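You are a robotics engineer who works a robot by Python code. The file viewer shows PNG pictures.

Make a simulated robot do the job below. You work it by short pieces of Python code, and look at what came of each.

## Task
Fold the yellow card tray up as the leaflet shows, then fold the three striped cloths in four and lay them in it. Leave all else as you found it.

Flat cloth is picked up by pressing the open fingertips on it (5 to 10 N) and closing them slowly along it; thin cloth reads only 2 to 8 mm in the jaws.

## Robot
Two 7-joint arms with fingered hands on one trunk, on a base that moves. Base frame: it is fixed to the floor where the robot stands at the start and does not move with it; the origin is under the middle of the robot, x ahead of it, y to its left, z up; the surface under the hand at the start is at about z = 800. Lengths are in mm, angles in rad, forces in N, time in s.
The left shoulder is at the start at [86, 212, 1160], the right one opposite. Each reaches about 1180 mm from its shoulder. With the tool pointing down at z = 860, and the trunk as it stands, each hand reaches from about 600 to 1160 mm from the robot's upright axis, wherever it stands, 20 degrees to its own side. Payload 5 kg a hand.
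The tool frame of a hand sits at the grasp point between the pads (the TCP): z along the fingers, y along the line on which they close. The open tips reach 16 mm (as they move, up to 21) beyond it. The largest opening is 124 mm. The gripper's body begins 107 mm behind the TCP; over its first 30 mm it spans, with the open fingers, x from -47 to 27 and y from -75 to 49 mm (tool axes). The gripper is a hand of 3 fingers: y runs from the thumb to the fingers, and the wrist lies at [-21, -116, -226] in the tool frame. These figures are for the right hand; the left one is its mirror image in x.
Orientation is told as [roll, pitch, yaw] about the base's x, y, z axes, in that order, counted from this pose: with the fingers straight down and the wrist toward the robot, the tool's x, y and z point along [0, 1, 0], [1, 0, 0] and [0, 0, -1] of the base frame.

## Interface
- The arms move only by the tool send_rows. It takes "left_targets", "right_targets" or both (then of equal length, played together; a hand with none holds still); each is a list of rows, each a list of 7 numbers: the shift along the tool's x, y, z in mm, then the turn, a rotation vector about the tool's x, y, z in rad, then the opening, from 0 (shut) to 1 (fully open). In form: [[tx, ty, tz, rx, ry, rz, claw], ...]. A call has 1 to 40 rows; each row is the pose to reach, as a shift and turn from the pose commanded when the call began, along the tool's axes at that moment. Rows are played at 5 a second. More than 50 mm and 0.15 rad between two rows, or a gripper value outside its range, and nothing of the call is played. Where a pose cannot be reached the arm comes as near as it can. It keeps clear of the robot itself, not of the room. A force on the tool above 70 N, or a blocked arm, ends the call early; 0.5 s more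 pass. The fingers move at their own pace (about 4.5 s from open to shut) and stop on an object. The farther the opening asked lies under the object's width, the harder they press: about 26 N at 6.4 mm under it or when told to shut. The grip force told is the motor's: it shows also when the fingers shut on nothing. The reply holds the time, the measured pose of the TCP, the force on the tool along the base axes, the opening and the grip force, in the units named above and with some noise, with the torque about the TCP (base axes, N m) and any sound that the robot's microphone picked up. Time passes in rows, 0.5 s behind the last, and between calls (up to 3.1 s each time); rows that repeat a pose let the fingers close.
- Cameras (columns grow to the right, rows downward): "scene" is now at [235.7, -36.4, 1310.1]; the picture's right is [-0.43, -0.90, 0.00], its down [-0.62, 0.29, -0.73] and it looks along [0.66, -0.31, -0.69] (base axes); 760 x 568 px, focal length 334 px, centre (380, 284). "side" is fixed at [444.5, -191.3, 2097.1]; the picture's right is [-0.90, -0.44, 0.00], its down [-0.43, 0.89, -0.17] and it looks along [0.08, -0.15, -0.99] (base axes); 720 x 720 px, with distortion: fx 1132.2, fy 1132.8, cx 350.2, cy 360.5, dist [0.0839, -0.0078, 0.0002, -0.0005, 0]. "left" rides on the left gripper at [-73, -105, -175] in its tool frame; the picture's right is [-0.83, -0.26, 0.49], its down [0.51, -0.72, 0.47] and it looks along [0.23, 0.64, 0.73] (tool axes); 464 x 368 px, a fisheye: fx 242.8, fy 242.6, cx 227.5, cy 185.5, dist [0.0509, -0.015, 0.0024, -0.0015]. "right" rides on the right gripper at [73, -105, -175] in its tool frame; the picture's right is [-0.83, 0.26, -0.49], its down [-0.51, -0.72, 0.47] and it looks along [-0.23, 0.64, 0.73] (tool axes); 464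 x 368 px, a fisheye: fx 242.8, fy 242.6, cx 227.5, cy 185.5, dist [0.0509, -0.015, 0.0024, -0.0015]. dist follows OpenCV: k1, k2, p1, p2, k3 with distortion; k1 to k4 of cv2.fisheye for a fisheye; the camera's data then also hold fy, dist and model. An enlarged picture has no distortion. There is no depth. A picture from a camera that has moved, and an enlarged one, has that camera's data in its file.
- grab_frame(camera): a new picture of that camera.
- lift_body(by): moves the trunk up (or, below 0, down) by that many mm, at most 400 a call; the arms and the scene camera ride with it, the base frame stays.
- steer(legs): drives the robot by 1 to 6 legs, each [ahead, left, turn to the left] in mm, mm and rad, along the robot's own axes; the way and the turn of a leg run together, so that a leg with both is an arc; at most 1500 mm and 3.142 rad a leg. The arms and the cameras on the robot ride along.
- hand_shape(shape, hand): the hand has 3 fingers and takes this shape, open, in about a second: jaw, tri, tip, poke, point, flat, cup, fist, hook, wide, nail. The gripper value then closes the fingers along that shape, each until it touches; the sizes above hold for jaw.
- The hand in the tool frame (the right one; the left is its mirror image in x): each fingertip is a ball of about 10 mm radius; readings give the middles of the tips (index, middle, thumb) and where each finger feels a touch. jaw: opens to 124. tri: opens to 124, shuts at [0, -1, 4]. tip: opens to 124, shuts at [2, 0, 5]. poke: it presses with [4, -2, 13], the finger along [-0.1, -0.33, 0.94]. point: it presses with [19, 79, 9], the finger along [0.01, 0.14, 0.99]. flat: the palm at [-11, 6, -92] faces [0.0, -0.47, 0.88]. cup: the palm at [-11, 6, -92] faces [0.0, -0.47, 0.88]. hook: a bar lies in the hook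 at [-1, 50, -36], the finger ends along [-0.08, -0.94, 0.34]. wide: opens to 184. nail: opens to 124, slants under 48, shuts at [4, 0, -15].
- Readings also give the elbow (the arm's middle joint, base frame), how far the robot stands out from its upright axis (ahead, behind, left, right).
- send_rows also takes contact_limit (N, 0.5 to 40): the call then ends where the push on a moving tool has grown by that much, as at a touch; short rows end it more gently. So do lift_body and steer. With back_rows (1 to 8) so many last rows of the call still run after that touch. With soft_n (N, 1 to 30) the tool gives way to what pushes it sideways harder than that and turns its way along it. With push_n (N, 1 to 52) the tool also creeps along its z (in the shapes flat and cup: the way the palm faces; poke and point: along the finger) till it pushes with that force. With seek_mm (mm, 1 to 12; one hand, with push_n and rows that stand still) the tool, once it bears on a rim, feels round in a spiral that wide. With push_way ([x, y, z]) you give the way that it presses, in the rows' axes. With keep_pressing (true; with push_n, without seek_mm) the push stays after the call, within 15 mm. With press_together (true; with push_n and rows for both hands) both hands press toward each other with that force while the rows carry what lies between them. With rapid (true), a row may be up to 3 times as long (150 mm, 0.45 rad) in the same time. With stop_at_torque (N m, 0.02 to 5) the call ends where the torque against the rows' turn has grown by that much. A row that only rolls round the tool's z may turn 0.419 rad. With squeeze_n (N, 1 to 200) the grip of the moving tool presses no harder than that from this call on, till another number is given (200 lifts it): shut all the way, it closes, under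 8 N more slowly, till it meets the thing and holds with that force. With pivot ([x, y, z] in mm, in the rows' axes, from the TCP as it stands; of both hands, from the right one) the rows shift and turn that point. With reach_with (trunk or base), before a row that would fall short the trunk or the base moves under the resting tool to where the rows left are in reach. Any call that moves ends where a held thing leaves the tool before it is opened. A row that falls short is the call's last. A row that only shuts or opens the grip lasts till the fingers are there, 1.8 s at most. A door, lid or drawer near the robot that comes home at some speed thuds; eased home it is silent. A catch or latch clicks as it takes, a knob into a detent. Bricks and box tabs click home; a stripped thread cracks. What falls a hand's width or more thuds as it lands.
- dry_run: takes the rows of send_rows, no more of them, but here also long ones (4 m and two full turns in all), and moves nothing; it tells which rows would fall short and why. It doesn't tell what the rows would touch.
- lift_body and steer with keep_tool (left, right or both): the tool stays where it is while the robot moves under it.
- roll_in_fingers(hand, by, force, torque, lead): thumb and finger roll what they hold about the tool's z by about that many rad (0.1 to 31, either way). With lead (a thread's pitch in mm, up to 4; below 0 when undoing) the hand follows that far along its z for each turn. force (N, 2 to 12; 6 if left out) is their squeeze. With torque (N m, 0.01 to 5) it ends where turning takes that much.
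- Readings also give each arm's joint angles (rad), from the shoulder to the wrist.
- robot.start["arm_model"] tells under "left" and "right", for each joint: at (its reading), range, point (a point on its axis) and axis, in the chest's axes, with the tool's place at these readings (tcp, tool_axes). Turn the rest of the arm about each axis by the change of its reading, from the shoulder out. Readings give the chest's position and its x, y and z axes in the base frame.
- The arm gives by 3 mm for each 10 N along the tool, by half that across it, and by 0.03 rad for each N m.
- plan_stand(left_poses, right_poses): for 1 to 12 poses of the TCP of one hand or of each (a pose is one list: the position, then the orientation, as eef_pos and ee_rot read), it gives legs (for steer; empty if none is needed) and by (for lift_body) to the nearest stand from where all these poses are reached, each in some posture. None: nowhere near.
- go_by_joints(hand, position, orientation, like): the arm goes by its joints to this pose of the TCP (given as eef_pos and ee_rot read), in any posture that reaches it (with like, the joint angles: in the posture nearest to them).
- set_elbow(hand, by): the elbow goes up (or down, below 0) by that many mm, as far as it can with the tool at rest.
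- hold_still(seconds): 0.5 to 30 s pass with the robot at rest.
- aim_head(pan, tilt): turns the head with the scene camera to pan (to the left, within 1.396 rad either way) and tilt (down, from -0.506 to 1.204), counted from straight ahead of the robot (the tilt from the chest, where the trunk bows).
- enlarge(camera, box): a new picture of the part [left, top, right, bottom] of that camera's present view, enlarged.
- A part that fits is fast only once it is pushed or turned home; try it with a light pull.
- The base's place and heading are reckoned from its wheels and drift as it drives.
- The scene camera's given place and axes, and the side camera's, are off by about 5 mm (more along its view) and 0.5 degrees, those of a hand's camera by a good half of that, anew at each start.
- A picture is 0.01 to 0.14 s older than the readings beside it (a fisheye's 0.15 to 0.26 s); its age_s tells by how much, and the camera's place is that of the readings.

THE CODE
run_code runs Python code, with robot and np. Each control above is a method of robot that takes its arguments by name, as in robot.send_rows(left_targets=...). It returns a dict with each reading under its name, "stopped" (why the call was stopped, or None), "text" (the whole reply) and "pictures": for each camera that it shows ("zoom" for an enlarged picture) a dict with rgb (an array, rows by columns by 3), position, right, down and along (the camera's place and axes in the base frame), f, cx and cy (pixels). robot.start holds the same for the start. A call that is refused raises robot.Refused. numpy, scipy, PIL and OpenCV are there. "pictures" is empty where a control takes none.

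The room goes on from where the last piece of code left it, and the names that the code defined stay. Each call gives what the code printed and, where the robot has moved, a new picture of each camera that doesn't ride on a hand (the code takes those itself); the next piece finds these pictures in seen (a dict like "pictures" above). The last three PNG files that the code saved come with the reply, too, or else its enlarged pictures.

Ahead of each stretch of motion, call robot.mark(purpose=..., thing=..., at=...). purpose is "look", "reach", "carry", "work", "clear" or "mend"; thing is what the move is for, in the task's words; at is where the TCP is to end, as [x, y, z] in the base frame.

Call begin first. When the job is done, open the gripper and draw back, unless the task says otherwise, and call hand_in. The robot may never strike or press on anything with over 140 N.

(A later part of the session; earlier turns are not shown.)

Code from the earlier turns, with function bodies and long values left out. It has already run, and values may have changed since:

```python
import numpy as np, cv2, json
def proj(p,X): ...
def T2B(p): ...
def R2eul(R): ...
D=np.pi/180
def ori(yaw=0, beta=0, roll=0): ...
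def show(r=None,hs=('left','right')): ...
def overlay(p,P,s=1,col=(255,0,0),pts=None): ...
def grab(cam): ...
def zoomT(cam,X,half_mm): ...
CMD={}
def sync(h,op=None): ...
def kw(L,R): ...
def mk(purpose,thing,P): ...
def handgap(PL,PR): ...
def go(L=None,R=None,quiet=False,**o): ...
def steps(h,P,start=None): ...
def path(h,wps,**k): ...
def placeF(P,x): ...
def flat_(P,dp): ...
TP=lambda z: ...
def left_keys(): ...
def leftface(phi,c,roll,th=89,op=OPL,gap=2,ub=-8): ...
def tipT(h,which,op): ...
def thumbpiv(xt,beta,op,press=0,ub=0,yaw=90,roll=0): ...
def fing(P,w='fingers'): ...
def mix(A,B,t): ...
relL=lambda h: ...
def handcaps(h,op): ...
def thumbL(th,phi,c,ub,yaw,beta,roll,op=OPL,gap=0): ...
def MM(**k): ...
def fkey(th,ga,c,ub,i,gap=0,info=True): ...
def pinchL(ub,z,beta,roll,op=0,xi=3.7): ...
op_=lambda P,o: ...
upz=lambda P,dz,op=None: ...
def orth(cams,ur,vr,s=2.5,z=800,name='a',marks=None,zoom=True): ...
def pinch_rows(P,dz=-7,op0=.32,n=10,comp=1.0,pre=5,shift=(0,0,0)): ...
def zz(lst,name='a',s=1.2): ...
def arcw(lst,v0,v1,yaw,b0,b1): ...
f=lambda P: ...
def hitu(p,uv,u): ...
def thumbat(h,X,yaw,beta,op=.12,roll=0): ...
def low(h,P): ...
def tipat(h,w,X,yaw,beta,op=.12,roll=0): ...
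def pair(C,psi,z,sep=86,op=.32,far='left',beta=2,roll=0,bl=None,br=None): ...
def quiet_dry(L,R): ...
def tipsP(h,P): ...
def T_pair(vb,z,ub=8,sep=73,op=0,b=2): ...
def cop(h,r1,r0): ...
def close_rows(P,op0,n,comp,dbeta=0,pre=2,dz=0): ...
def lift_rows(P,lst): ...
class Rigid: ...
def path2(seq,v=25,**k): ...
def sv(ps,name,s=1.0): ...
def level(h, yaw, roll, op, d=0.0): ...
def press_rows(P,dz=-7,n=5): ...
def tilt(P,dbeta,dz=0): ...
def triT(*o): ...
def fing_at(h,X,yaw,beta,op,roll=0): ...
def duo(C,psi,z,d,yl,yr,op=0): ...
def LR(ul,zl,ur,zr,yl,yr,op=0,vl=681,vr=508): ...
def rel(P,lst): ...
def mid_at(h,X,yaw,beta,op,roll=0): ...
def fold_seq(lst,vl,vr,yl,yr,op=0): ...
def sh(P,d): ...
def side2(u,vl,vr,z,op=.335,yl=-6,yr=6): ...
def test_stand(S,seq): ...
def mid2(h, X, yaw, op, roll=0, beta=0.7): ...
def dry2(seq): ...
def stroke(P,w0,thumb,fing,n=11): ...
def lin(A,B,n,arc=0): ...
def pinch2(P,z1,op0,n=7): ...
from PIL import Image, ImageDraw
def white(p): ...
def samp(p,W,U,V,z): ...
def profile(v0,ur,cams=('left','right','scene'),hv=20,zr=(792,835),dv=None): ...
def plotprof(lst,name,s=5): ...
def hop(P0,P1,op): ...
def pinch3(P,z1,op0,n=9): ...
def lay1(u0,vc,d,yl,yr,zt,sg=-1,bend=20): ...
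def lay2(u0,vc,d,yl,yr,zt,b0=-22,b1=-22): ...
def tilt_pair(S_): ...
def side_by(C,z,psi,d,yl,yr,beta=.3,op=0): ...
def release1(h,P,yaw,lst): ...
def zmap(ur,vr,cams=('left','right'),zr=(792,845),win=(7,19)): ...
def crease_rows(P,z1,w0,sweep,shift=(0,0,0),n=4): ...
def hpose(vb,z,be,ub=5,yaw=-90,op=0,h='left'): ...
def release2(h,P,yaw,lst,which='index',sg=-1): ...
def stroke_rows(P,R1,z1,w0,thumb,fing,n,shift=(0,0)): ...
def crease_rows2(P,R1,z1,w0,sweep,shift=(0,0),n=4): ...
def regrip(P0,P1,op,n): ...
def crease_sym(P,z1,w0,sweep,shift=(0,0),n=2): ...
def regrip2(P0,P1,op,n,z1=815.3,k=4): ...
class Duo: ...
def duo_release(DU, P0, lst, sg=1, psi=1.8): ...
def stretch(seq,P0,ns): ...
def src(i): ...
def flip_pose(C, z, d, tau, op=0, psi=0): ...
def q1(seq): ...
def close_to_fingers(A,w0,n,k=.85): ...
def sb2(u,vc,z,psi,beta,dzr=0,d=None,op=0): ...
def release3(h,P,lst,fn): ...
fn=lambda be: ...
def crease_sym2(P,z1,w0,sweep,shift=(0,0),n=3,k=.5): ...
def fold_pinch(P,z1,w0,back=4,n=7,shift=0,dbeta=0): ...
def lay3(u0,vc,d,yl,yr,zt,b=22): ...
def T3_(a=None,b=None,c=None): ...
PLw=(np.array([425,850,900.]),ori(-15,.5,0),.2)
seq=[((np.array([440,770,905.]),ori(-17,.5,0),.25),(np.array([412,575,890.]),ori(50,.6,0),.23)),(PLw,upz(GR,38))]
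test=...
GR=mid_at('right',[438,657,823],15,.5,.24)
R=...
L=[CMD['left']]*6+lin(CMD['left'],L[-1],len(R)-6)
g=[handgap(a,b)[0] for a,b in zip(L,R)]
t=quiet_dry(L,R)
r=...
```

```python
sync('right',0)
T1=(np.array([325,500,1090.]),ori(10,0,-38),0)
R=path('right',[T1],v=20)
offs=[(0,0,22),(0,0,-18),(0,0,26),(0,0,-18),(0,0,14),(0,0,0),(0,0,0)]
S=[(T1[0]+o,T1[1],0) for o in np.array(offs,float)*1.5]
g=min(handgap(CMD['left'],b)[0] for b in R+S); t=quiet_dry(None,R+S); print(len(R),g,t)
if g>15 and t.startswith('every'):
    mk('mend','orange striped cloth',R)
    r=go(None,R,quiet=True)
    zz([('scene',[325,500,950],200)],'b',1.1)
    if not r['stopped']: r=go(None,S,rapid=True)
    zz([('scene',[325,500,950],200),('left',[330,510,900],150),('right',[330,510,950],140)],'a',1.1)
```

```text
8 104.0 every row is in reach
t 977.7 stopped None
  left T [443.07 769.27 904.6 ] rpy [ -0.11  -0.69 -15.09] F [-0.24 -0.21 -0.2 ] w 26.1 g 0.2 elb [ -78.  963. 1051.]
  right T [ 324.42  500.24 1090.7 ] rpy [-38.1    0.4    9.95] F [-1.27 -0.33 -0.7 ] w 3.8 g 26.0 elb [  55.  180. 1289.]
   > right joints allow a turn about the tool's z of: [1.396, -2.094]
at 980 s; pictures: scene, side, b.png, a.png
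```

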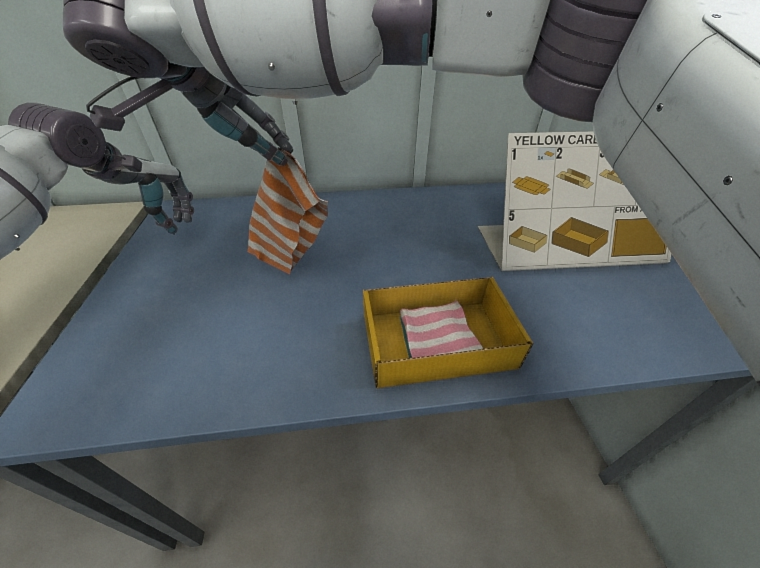

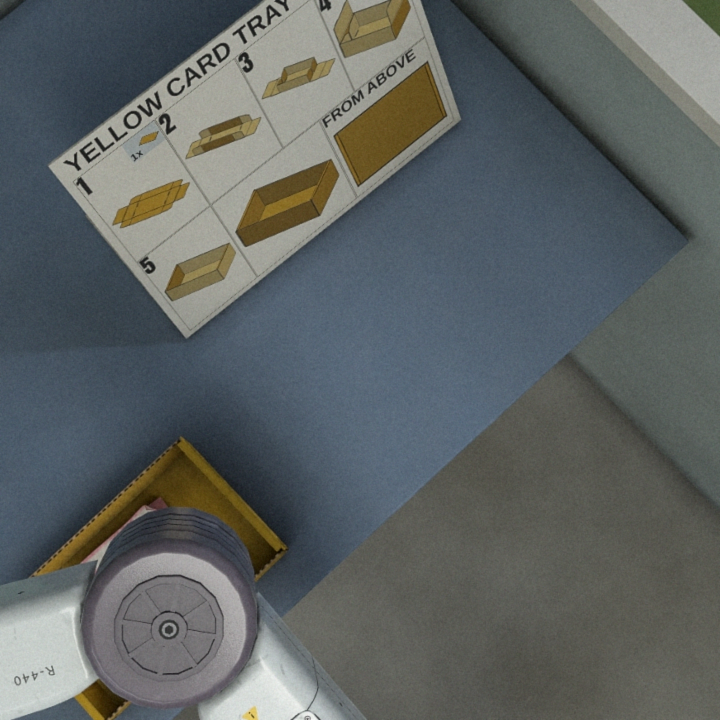

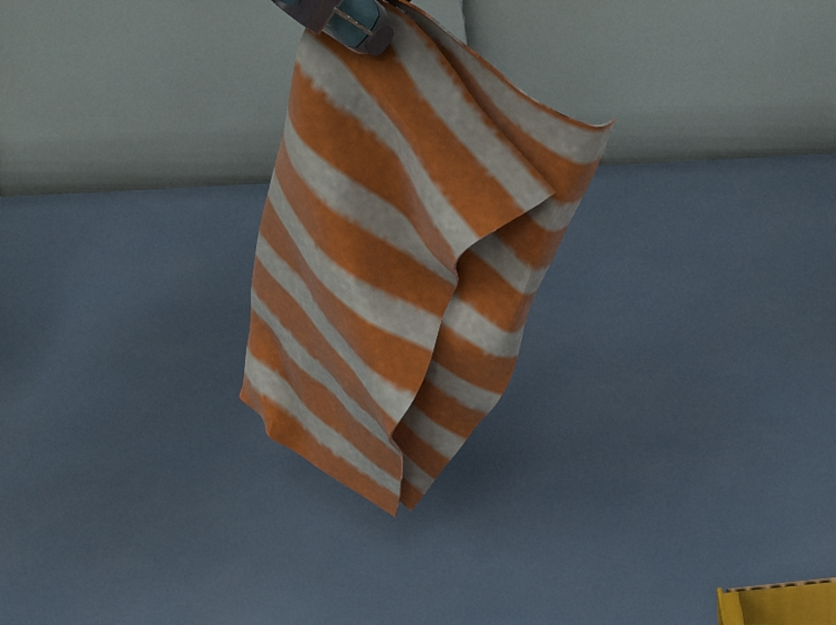

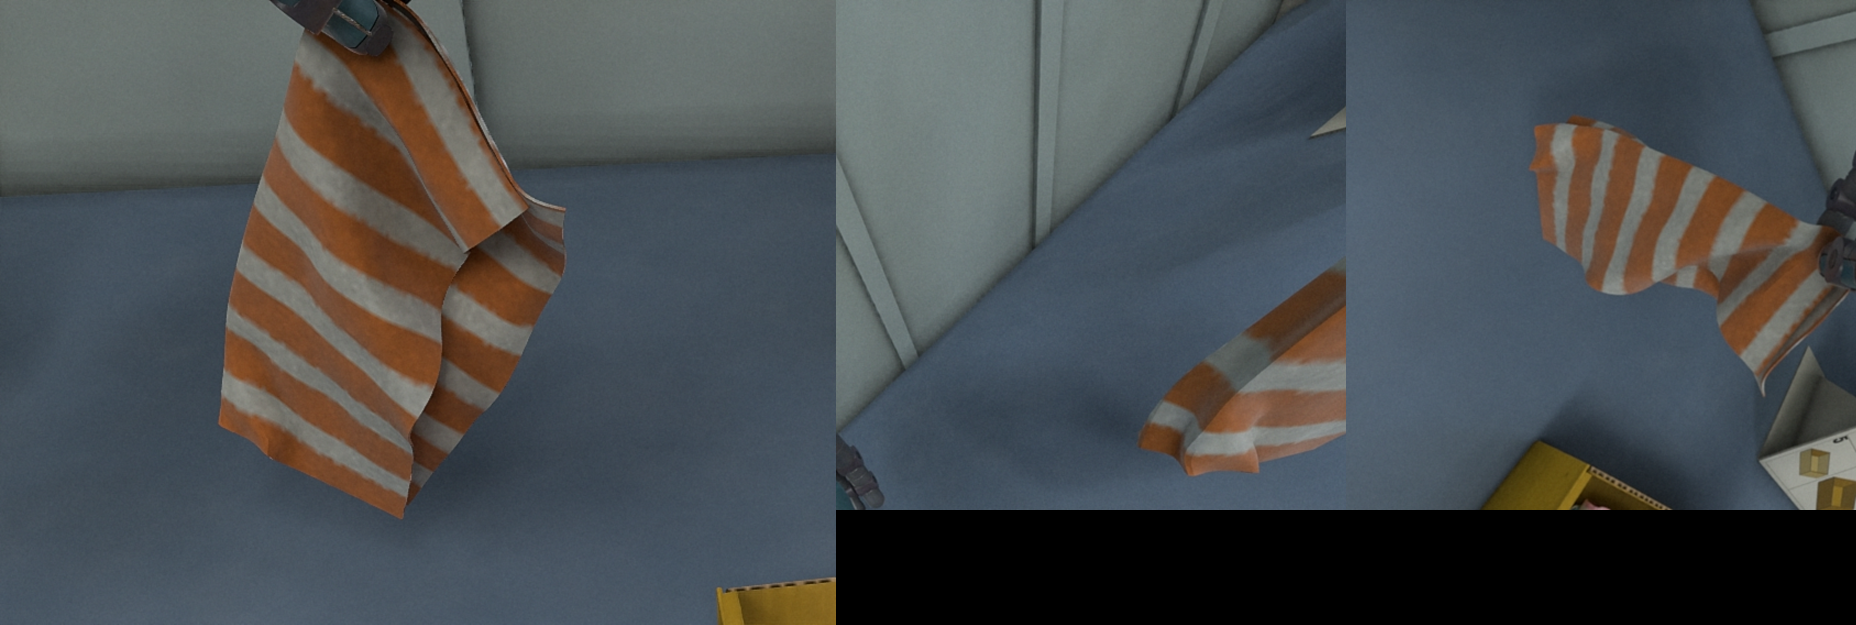

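```python
ps=zoomT('scene',[325,500,950],200); pl_=zoomT('left',[330,510,900],150); pr_=zoomT('right',[330,510,950],140); k=1.1
def T3_(a=None,b=None,c=None):
    o=[]
    if a: o.append((ps,np.array(a)/k))
    if b: o.append((pl_,np.array([b[0]-836,b[1]])/k))
    if c: o.append((pr_,np.array([c[0]-1346,c[1]])/k))
    return triT(*o)
print('A lobe',T3_((220,425),(1190,474),(1535,127)))
print('kink',T3_((270,457),(1258,471),(1533,170)))
print('A corner',T3_((402,517),None,(1543,237)))
print('B lobe',T3_(None,(1139,444),(1573,118)))
print('w1 lo',T3_((222,393),None,(1556,125)),'w1 hi',T3_((224,374),None,(1575,125)),'w2',T3_((227,326),None,(1603,130)),'w3',T3_((237,266),None,(1640,143)),'w4',T3_((253,205),None,(1690,166)))
print('A top corner',T3_((527,208),None,(1762,397)))
Image.fromarray(np.hstack([overlay(p,{},1.1)[:510] for p in (ps,pl_,pr_)])).save('a.png')
zz([('left',[335,580,880],70),('right',[335,580,880],60),('scene',[335,570,880],70)],'b',1.1)
```

```text
A lobe (array([325.6, 602. , 895.2]), [0.9, 0.8, 1.1])
kink (array([310. , 578.8, 886.3]), [1.1, 1.2, 2.0])
A corner (array([302.2, 524.2, 847.3]), [1.1, 1.1])
B lobe (array([351.5, 595.5, 895.7]), [1.0, 1.0])
w1 lo (array([332.3, 599.2, 907.4]), [0.4, 0.4]) w1 hi (array([337. , 596. , 915.9]), [0.8, 0.8]) w2 (array([336.7, 589. , 941.3]), [0.4, 0.4]) w3 (array([334.2, 577.4, 972.2]), [1.9, 1.9]) w4 (array([ 330.1,  561.1, 1004.8]), [0.5, 0.5])
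A top corner (array([ 262. ,  439.7, 1035.3]), [1.5, 1.5])
at 980 s; pictures: a.png, b.png
```

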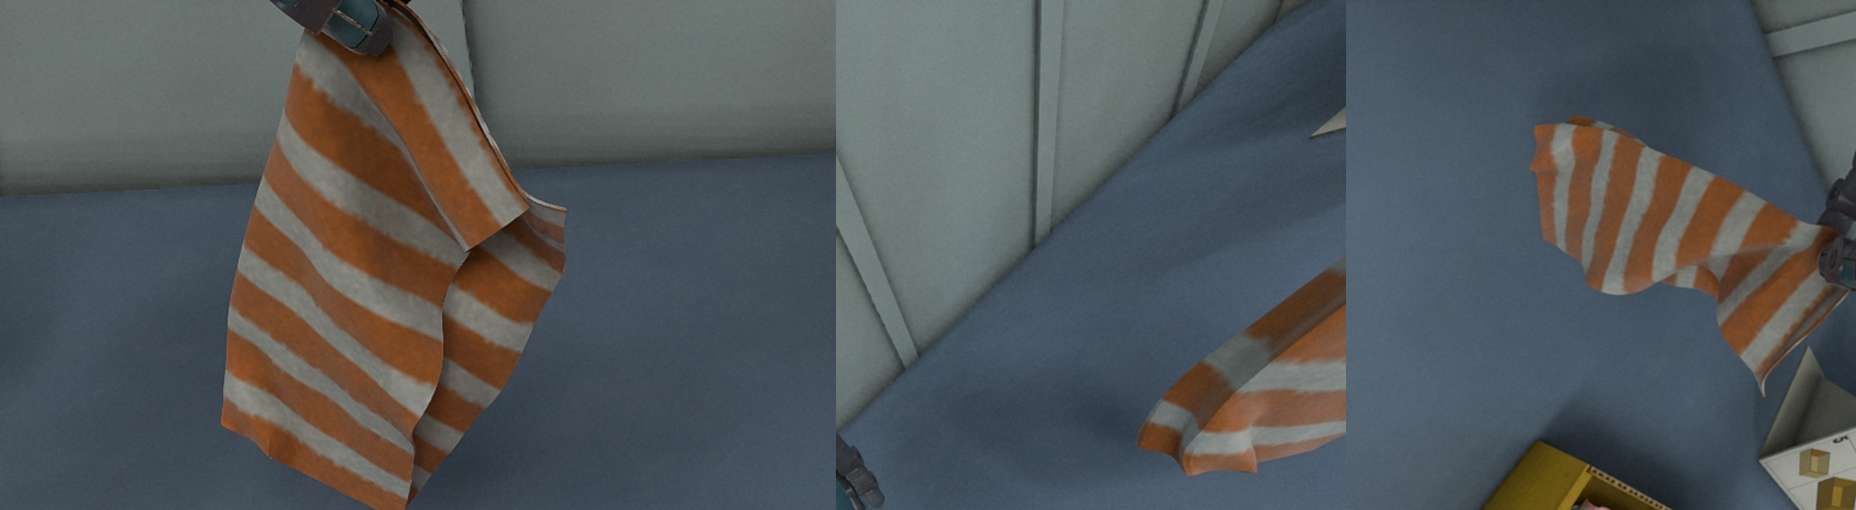

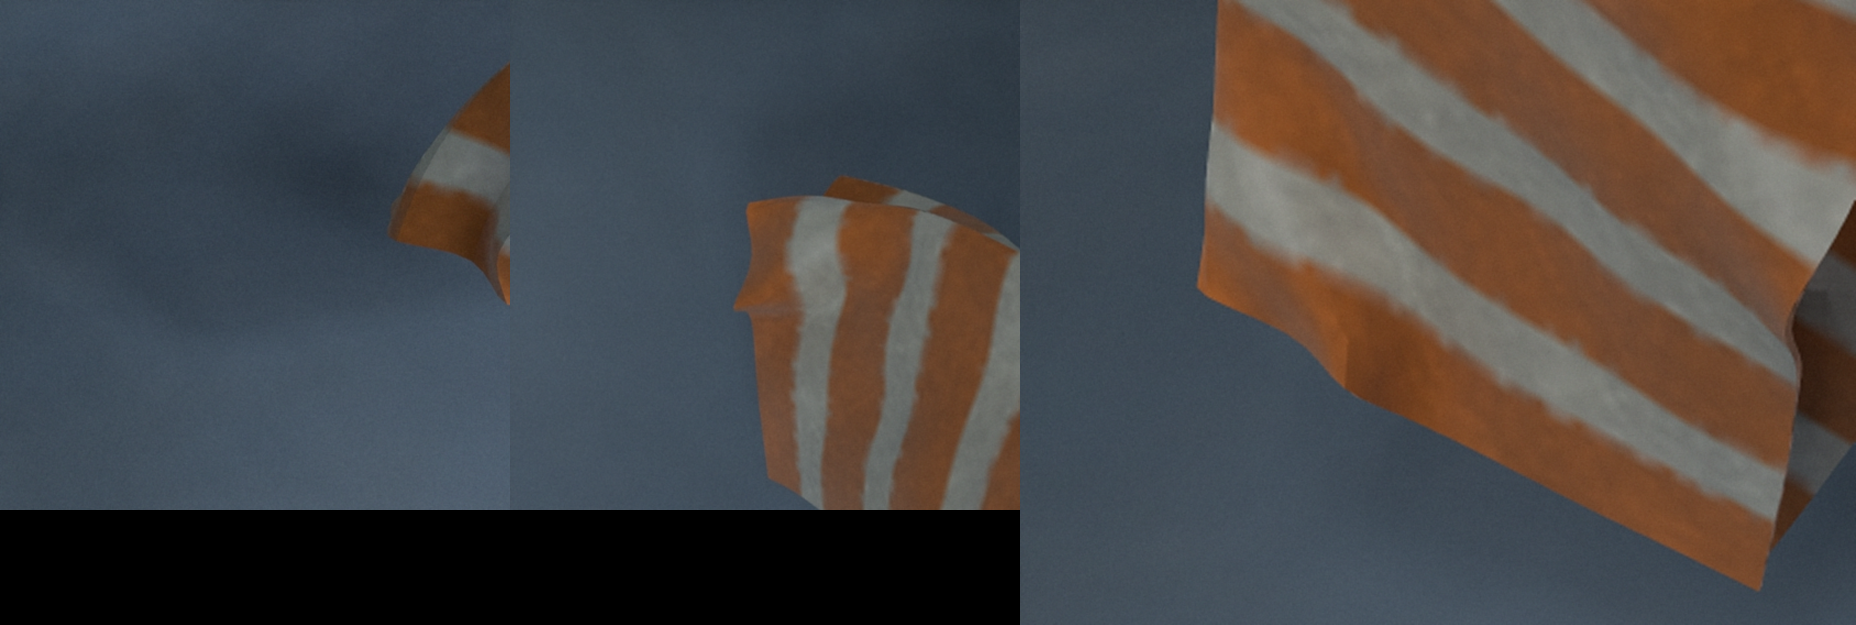

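```python
GL=mid_at('left',[341,581,911],-15,0,.38,-58); zf=GL[1][:,2]; print(zf,tipsP('left',GL),handgap(GL,CMD['right']))
pre=(GL[0]-zf*45,GL[1],.38)
L=path('left',[(np.array([400,705,935.]),ori(-15,0,-30),.3),pre],v=22)
g=[handgap(a,CMD['right'])[0] for a in L]; t=quiet_dry(L+[GL],None); print(len(L),np.round(g),t)
if min(g)>15 and t.startswith('every'):
    mk('mend','orange striped cloth',L)
    r=go(L,None)
    ims=[]
    for c in ('scene','left','right'):
        p=zoomT(c,[341,590,912],70); im=np.array(overlay(p,{},1.1)).copy()
        for X in tipsP('left',GL):
            uv=proj(p,T2B(X))[0]*1.1; cv2.circle(im,(int(uv[0]),int(uv[1])),6,(0,255,0),1)
        ims.append(im[:510])
    Image.fromarray(np.hstack(ims)).save('a.png')
```

```text
[-0.22 -0.82 -0.53] [array([372.1, 567.4, 918.1]), array([375.8, 579.6, 897.5]), array([308.5, 590.2, 911.3])] (np.float64(106.1), 'cam', 'cam')
12 [115. 112. 111. 111. 112. 115. 117. 119. 120. 121. 121. 122.] every row is in reach
t 982.3 stopped None
  left T [355.23 621.59 937.1 ] rpy [-57.87  -0.23 -15.2 ] F [ 0.17 -0.14  0.  ] w 45.2 g 0.1 elb [-124.  964.  961.]
  right T [ 324.74  500.26 1090.2 ] rpy [-38.1    0.52   9.95] F [-0.79 -0.45 -0.7 ] w 3.8 g 26.0 elb [  55.  180. 1289.]
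   > left joints allow a turn about the tool's z of: [1.571, -2.443]
at 982 s; pictures: scene, side, a.png
```

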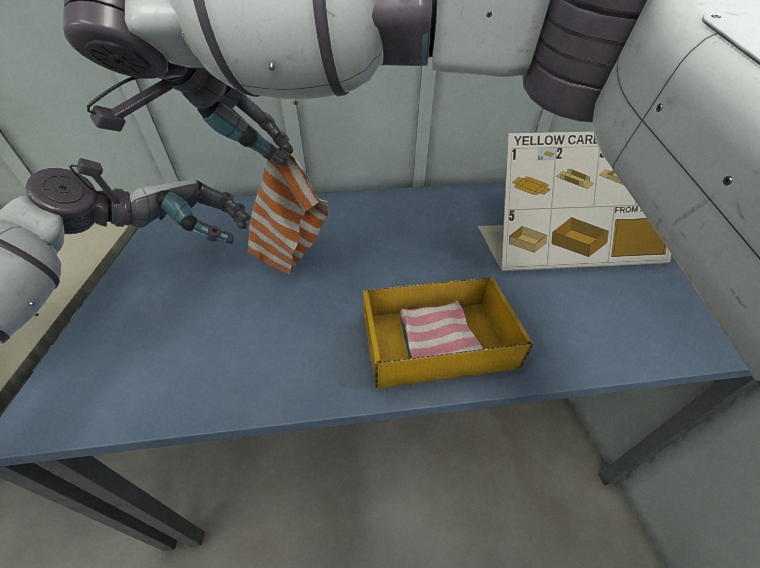

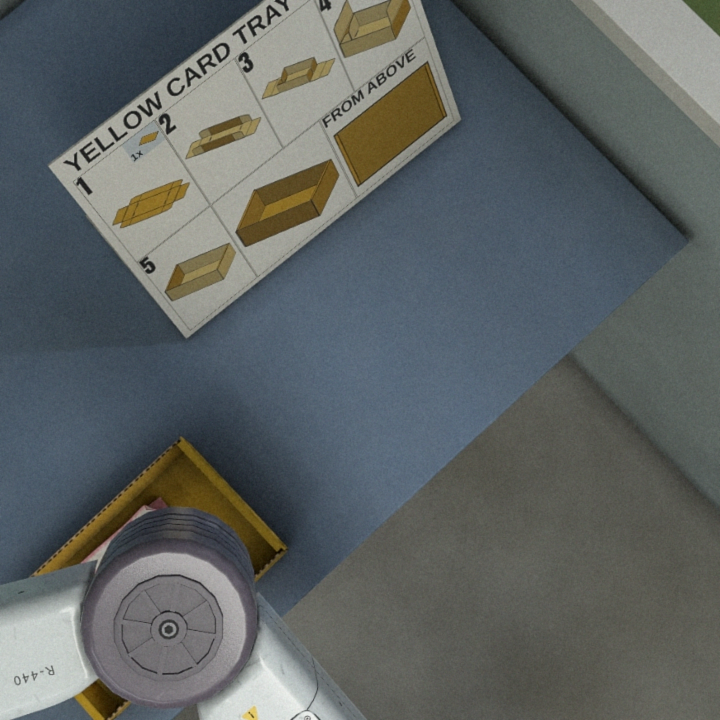

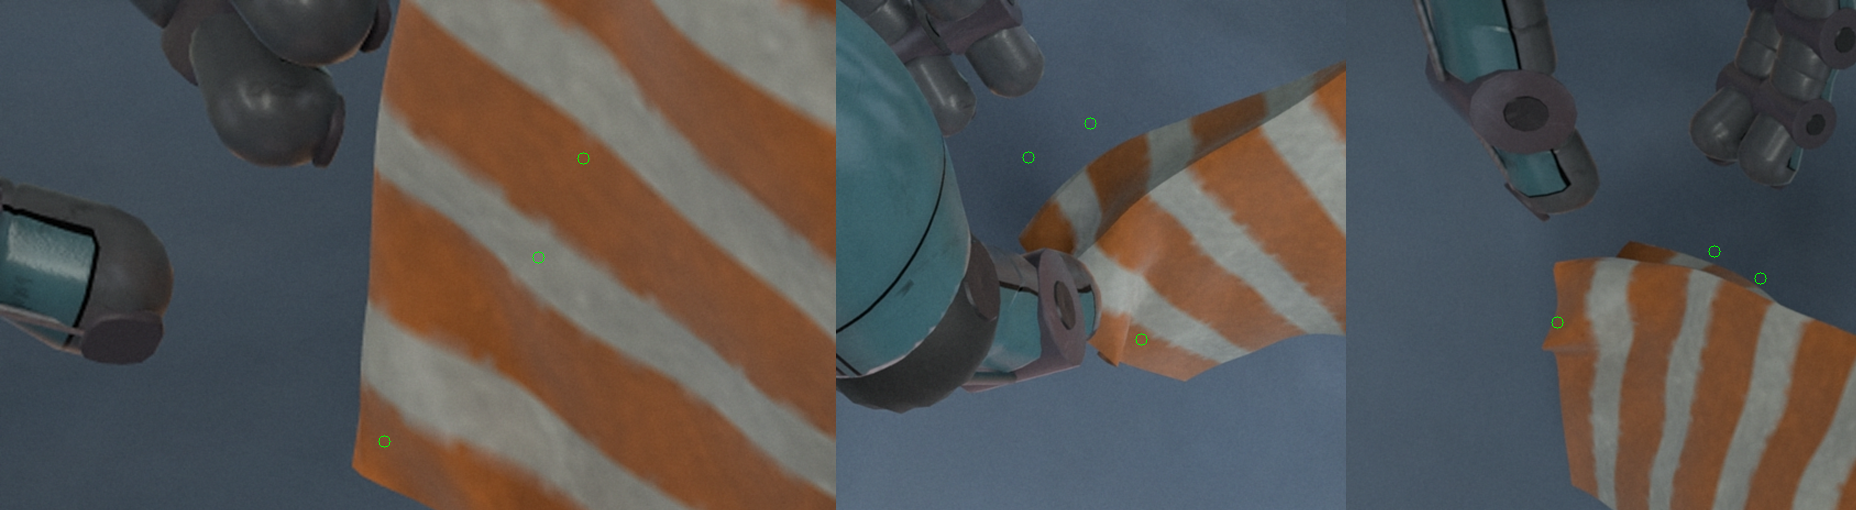

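```python
G2=(GL[0]+zf*3+[0,0,2],GL[1],.38)
L=lin(CMD['left'],G2,4)+[(G2[0],G2[1],o) for o in np.linspace(.34,0,9)]+[op_(G2,0)]*2
mk('mend','orange striped cloth',L)
r=go(L,None); print(r['left_fingertips'])
zz([('scene',[335,550,960],150),('left',[341,575,915],70),('right',[341,580,915],70)],'a',1.1)
```

```text
t 986.6 stopped None
  left T [343.98 581.99 913.3 ] rpy [-57.87  -0.11 -15.2 ] F [-0.37 -0.16  0.  ] w 5.8 g 26.3 elb [-126.  957.  945.]
  right T [ 324.65  500.22 1090.4 ] rpy [-38.1    0.52   9.95] F [-0.79 -0.45 -0.6 ] w 3.8 g 25.8 elb [  55.  180. 1289.]
   > left_mean force: [-0.33, 0.01, 0.07]
   > right_mean force: [-0.87, -0.14, -0.68]
   > left joints allow a turn about the tool's z of: [1.745, -2.618]
[[-8.1, 12.2, 5.4], [15.8, 11.0, 3.4], [0.0, -5.6, 0.6]]
at 987 s; pictures: scene, side, a.png
```

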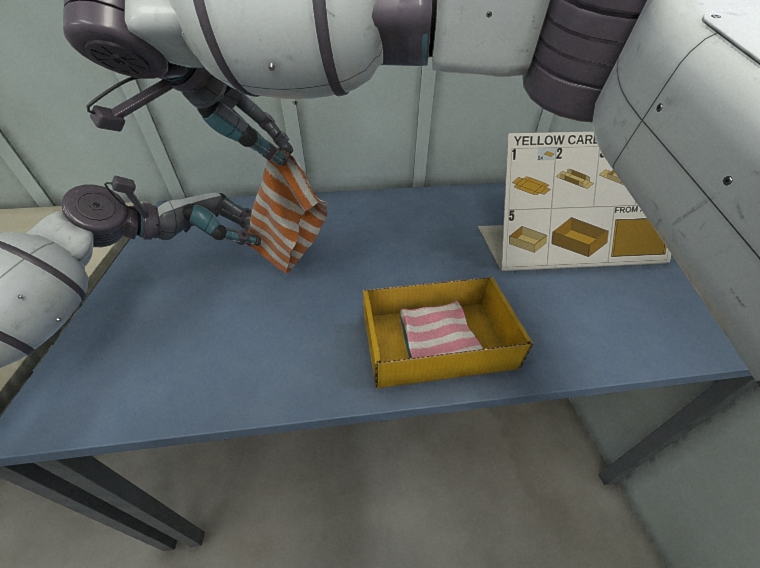

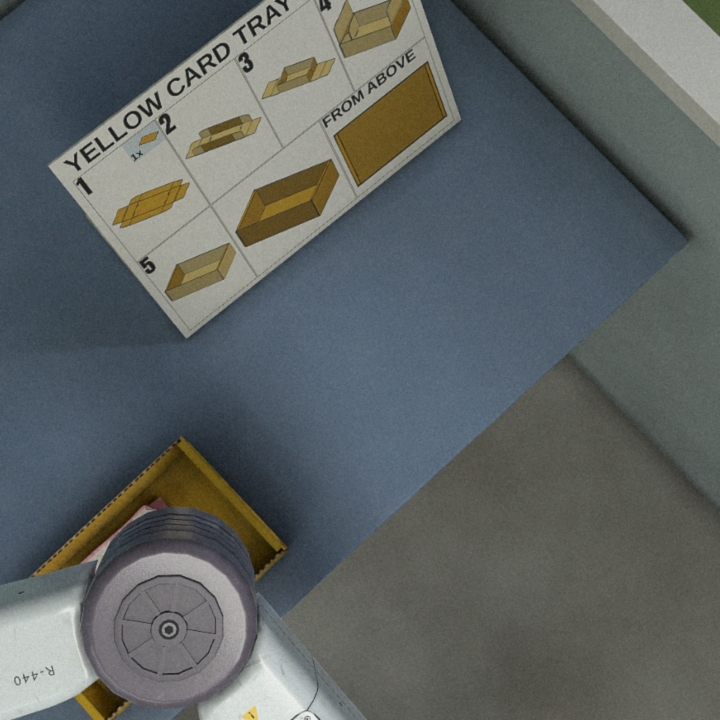

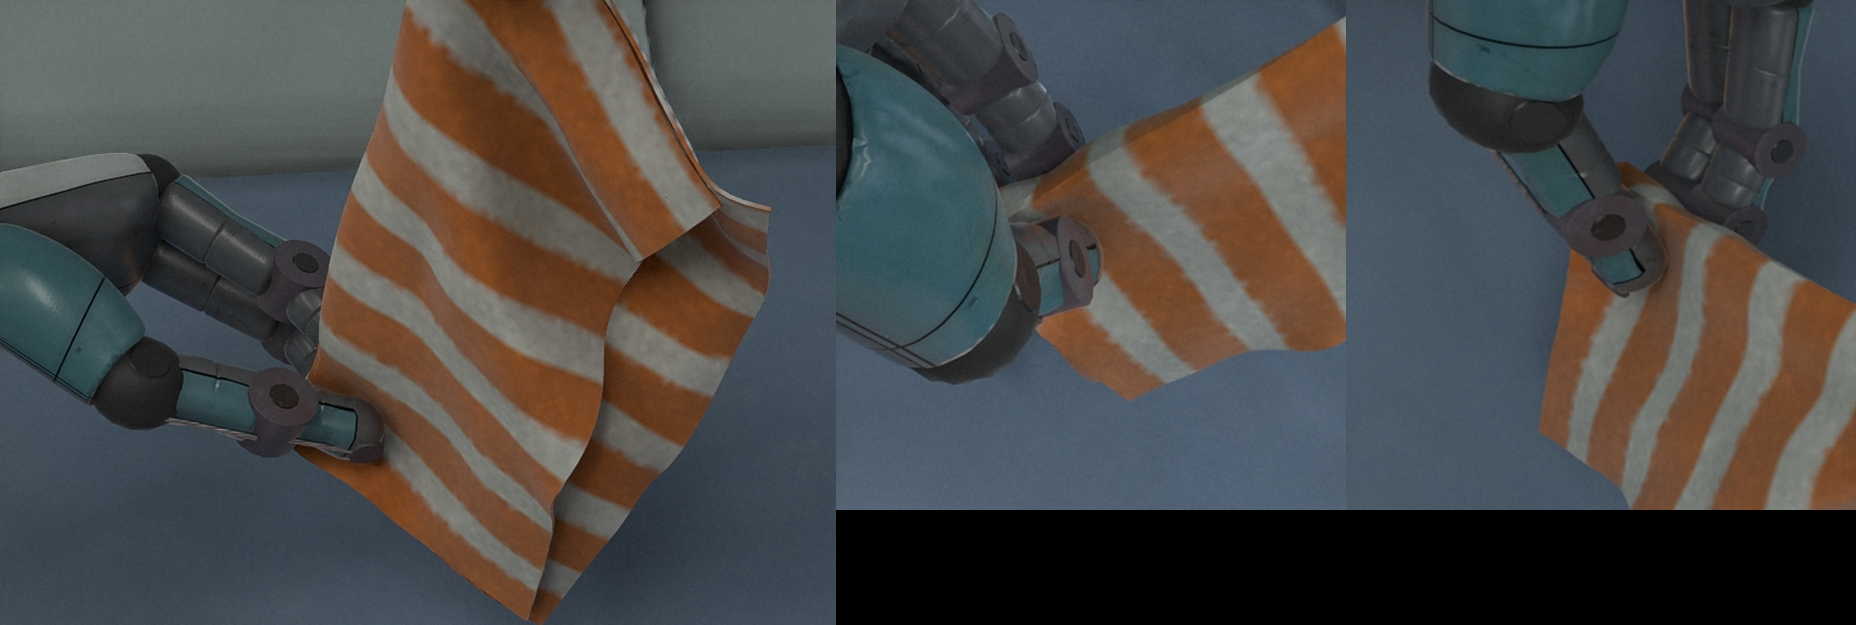

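```python
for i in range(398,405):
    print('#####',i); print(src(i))
show()
for h in CMD: print(h,CMD[h][0].round(1),(R2eul(CMD[h][1])/D).round(1),CMD[h][2])
zz([('scene',[340,540,950],260),('side',[380,500,900],400)],'a',1.2)
Image.fromarray(np.hstack([overlay(grab('left'),{},2),overlay(grab('right'),{},2)])).save('b.png')
```

```text
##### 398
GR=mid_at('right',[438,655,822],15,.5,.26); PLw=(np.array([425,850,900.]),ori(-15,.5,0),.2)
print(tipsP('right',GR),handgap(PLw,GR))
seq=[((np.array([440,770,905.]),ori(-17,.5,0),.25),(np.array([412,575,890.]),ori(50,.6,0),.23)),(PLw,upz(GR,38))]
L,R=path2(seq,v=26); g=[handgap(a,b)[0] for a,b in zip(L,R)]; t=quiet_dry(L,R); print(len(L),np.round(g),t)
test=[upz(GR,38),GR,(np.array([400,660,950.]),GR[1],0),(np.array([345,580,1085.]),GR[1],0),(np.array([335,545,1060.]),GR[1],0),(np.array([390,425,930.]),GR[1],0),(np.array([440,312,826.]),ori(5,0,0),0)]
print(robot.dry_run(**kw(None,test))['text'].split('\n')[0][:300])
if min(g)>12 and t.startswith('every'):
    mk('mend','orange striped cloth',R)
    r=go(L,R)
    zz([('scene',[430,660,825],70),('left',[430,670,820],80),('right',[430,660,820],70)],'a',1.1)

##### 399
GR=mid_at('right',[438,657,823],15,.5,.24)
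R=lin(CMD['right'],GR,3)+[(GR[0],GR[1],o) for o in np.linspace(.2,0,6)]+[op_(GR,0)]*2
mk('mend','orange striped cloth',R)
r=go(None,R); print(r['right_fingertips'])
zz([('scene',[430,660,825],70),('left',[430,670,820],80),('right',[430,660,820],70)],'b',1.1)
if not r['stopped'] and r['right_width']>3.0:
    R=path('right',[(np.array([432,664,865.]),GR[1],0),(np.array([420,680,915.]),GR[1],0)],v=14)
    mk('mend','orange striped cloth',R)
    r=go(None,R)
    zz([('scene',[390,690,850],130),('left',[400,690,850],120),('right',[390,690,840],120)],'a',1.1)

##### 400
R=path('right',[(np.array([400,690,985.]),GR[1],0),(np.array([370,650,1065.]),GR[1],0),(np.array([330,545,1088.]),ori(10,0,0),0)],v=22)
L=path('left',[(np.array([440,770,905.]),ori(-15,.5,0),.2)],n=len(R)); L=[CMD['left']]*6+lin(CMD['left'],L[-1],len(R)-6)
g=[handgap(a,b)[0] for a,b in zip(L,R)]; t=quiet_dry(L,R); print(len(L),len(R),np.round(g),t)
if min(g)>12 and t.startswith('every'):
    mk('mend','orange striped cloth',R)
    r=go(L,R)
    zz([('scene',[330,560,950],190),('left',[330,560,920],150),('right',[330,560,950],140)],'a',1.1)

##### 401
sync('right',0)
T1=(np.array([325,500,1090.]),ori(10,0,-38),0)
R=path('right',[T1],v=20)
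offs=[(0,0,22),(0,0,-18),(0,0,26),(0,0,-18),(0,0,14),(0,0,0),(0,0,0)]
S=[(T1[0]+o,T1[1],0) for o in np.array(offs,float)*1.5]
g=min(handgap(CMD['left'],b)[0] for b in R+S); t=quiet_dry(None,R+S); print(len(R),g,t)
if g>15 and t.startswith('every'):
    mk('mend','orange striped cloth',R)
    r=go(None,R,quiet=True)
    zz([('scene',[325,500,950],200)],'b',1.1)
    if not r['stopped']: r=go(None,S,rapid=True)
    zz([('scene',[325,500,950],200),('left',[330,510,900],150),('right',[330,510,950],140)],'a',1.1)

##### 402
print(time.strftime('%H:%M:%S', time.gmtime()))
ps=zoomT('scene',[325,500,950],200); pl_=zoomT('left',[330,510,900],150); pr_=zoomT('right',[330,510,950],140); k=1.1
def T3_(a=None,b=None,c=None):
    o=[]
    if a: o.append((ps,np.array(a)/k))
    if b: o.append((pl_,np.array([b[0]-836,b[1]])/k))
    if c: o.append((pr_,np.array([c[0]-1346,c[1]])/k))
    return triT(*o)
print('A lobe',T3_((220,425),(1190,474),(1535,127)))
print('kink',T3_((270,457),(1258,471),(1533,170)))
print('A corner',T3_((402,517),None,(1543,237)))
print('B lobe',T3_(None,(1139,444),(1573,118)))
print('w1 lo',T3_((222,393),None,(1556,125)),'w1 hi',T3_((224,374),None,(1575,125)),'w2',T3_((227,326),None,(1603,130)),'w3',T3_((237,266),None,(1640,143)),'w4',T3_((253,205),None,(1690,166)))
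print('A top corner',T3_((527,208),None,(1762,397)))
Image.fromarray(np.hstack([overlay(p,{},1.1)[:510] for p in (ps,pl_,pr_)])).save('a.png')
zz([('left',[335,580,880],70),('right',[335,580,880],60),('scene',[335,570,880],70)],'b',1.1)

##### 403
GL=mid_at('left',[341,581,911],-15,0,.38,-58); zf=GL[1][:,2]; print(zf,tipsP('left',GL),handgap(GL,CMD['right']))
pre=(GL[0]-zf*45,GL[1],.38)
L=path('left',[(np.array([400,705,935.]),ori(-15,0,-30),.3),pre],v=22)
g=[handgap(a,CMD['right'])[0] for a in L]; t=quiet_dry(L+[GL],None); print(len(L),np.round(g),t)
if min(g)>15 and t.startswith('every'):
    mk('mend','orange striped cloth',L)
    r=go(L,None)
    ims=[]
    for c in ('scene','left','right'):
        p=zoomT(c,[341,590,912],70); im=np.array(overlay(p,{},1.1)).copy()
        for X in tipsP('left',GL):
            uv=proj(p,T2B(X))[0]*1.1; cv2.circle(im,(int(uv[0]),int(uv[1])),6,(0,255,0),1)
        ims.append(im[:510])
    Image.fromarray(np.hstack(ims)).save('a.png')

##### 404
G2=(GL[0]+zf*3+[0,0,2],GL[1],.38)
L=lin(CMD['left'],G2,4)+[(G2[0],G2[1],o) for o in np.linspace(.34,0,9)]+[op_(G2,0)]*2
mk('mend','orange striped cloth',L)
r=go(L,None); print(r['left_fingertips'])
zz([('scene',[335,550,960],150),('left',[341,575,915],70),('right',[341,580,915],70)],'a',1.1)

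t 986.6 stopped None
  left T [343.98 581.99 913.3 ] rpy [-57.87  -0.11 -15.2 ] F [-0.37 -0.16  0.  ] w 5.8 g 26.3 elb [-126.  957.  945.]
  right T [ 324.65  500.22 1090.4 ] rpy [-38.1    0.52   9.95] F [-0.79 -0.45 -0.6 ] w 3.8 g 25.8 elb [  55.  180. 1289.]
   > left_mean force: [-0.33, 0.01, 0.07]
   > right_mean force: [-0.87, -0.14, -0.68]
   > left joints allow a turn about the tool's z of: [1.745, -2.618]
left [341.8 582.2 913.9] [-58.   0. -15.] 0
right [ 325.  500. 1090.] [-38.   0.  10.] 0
at 987 s; pictures: a.png, b.png
```

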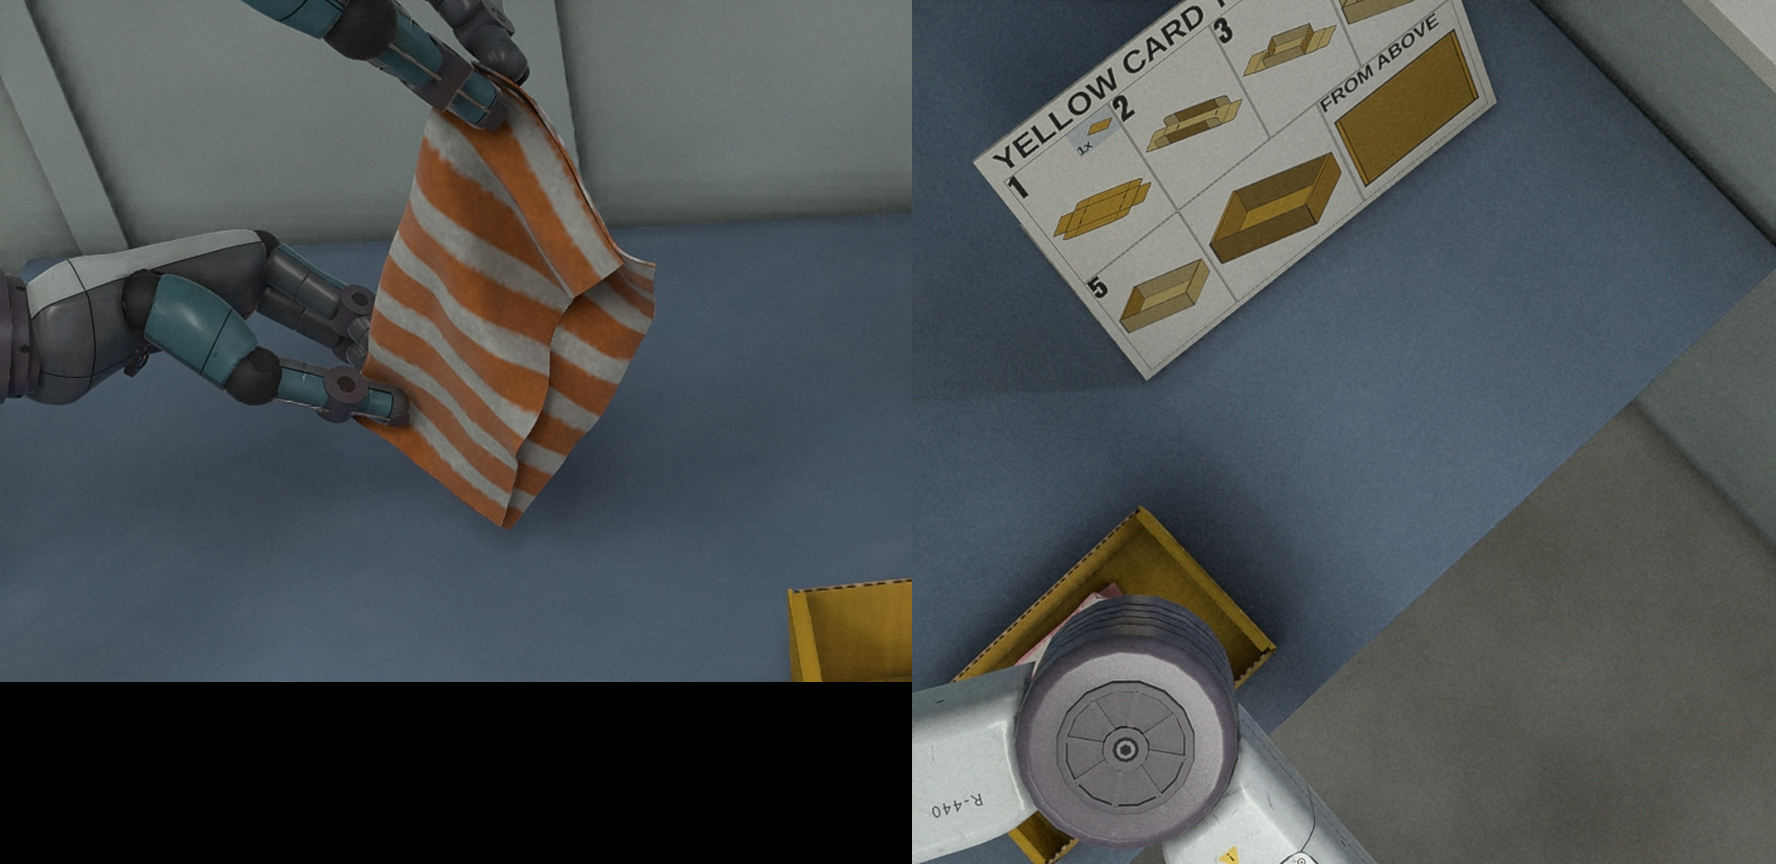

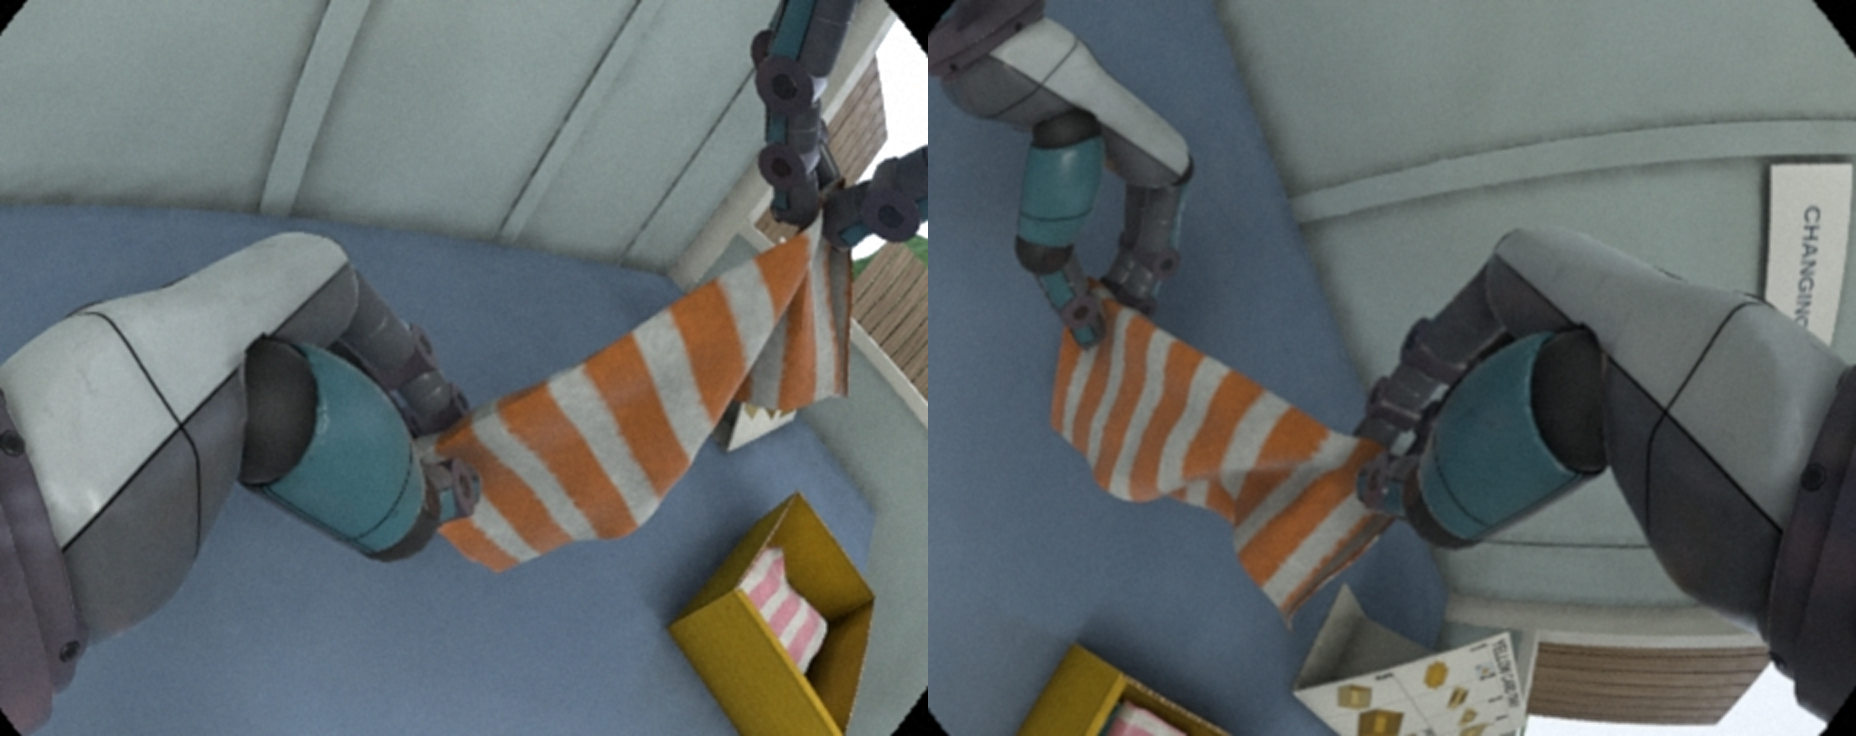

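```python
sync('left',0); sync('right',0)
PL,PR=CMD['left'],CMD['right']
d0=np.linalg.norm(PL[0]-PR[0]); print(d0)
C0=(PL[0]+PR[0])/2; e0=(PL[0]-PR[0])/d0
C1=np.array([450,575,958.]); e1=np.array([0,1.,0]); d1=197
from scipy.spatial.transform import Rotation as Ro, Slerp
RL1,RR1=ori(-5,.3,0),ori(5,.3,0)
sl=Slerp([0,1],Ro.from_matrix([PL[1],RL1])); sr=Slerp([0,1],Ro.from_matrix([PR[1],RR1]))
n=14; L=[];R=[]
for i in range(1,n+1):
    t=i/n; s=t*t*(3-2*t)*.6+.4*t
    e=e0*(1-s)+e1*s; e/=np.linalg.norm(e); C=C0*(1-s)+C1*s+[0,0,10*np.sin(np.pi*s)]; d=d0*(1-s)+d1*s
    L.append((C+e*d/2,sl(s).as_matrix(),0)); R.append((C-e*d/2,sr(s).as_matrix(),0))
g=[handgap(a,b)[0] for a,b in zip(L,R)]; t=quiet_dry(L,R); print(np.round(g),t)
print(steps('left',L),steps('right',R))
```

```text
196.02086623622512
[102.  98.  92.  85.  78.  71.  63.  55.  46.  37.  30.  23.  18.  14.] every row is in reach
(np.float64(15.097416896680896), np.float64(0.09471839405411404)) (np.float64(19.053533901421545), np.float64(0.061985489520675306))
at 987 s; pictures: scene, side
```

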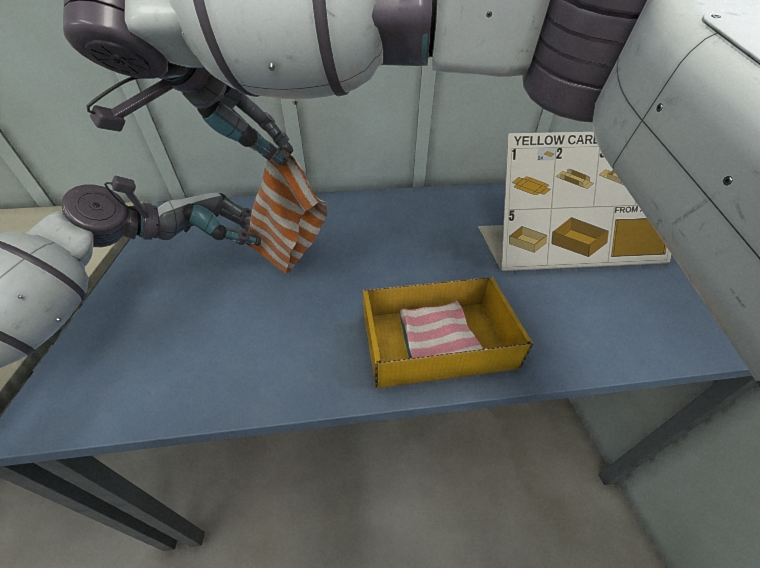

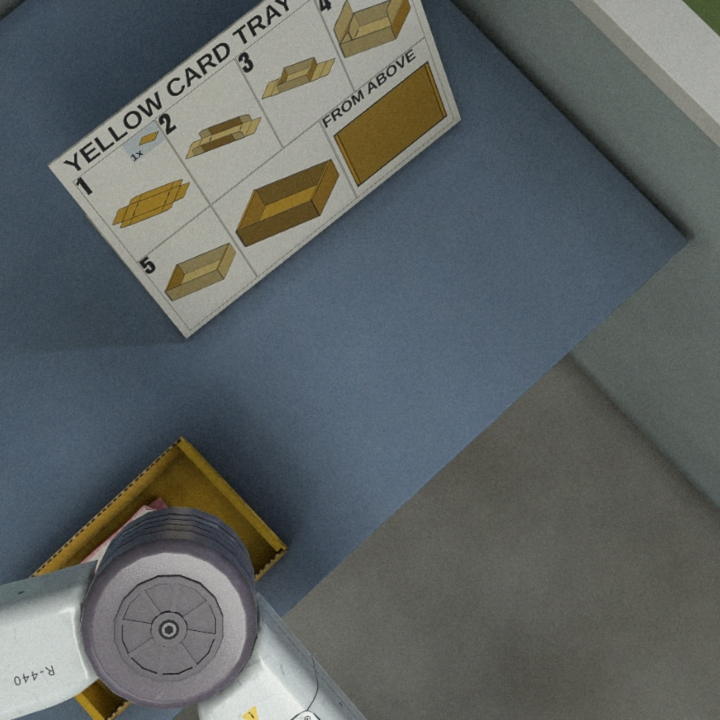

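```python
mk('mend','orange striped cloth',R)
r=go(L,R)
zz([('scene',[450,575,900],170),('left',[450,575,900],140),('right',[450,575,900],140)],'a',1.1)
zz([('side',[450,575,900],220)],'b',1.2)
```

```text
t 989.9 stopped None
  left T [450.2  673.69 958.2 ] rpy [-0.23 -0.29 -5.  ] F [-0.68 -0.18 -0.2 ] w 2.0 g 26.1 elb [ -36.  926. 1081.]
  right T [451.37 476.71 958.8 ] rpy [ 0.   -0.52  5.03] F [-0.56  0.3  -0.6 ] w 3.8 g 25.2 elb [  62.   99. 1156.]
   > left joints allow a turn about the tool's z of: [1.745, -2.269]
   > right joints allow a turn about the tool's z of: [1.571, -1.745]
at 991 s; pictures: scene, side, a.png, b.png
```

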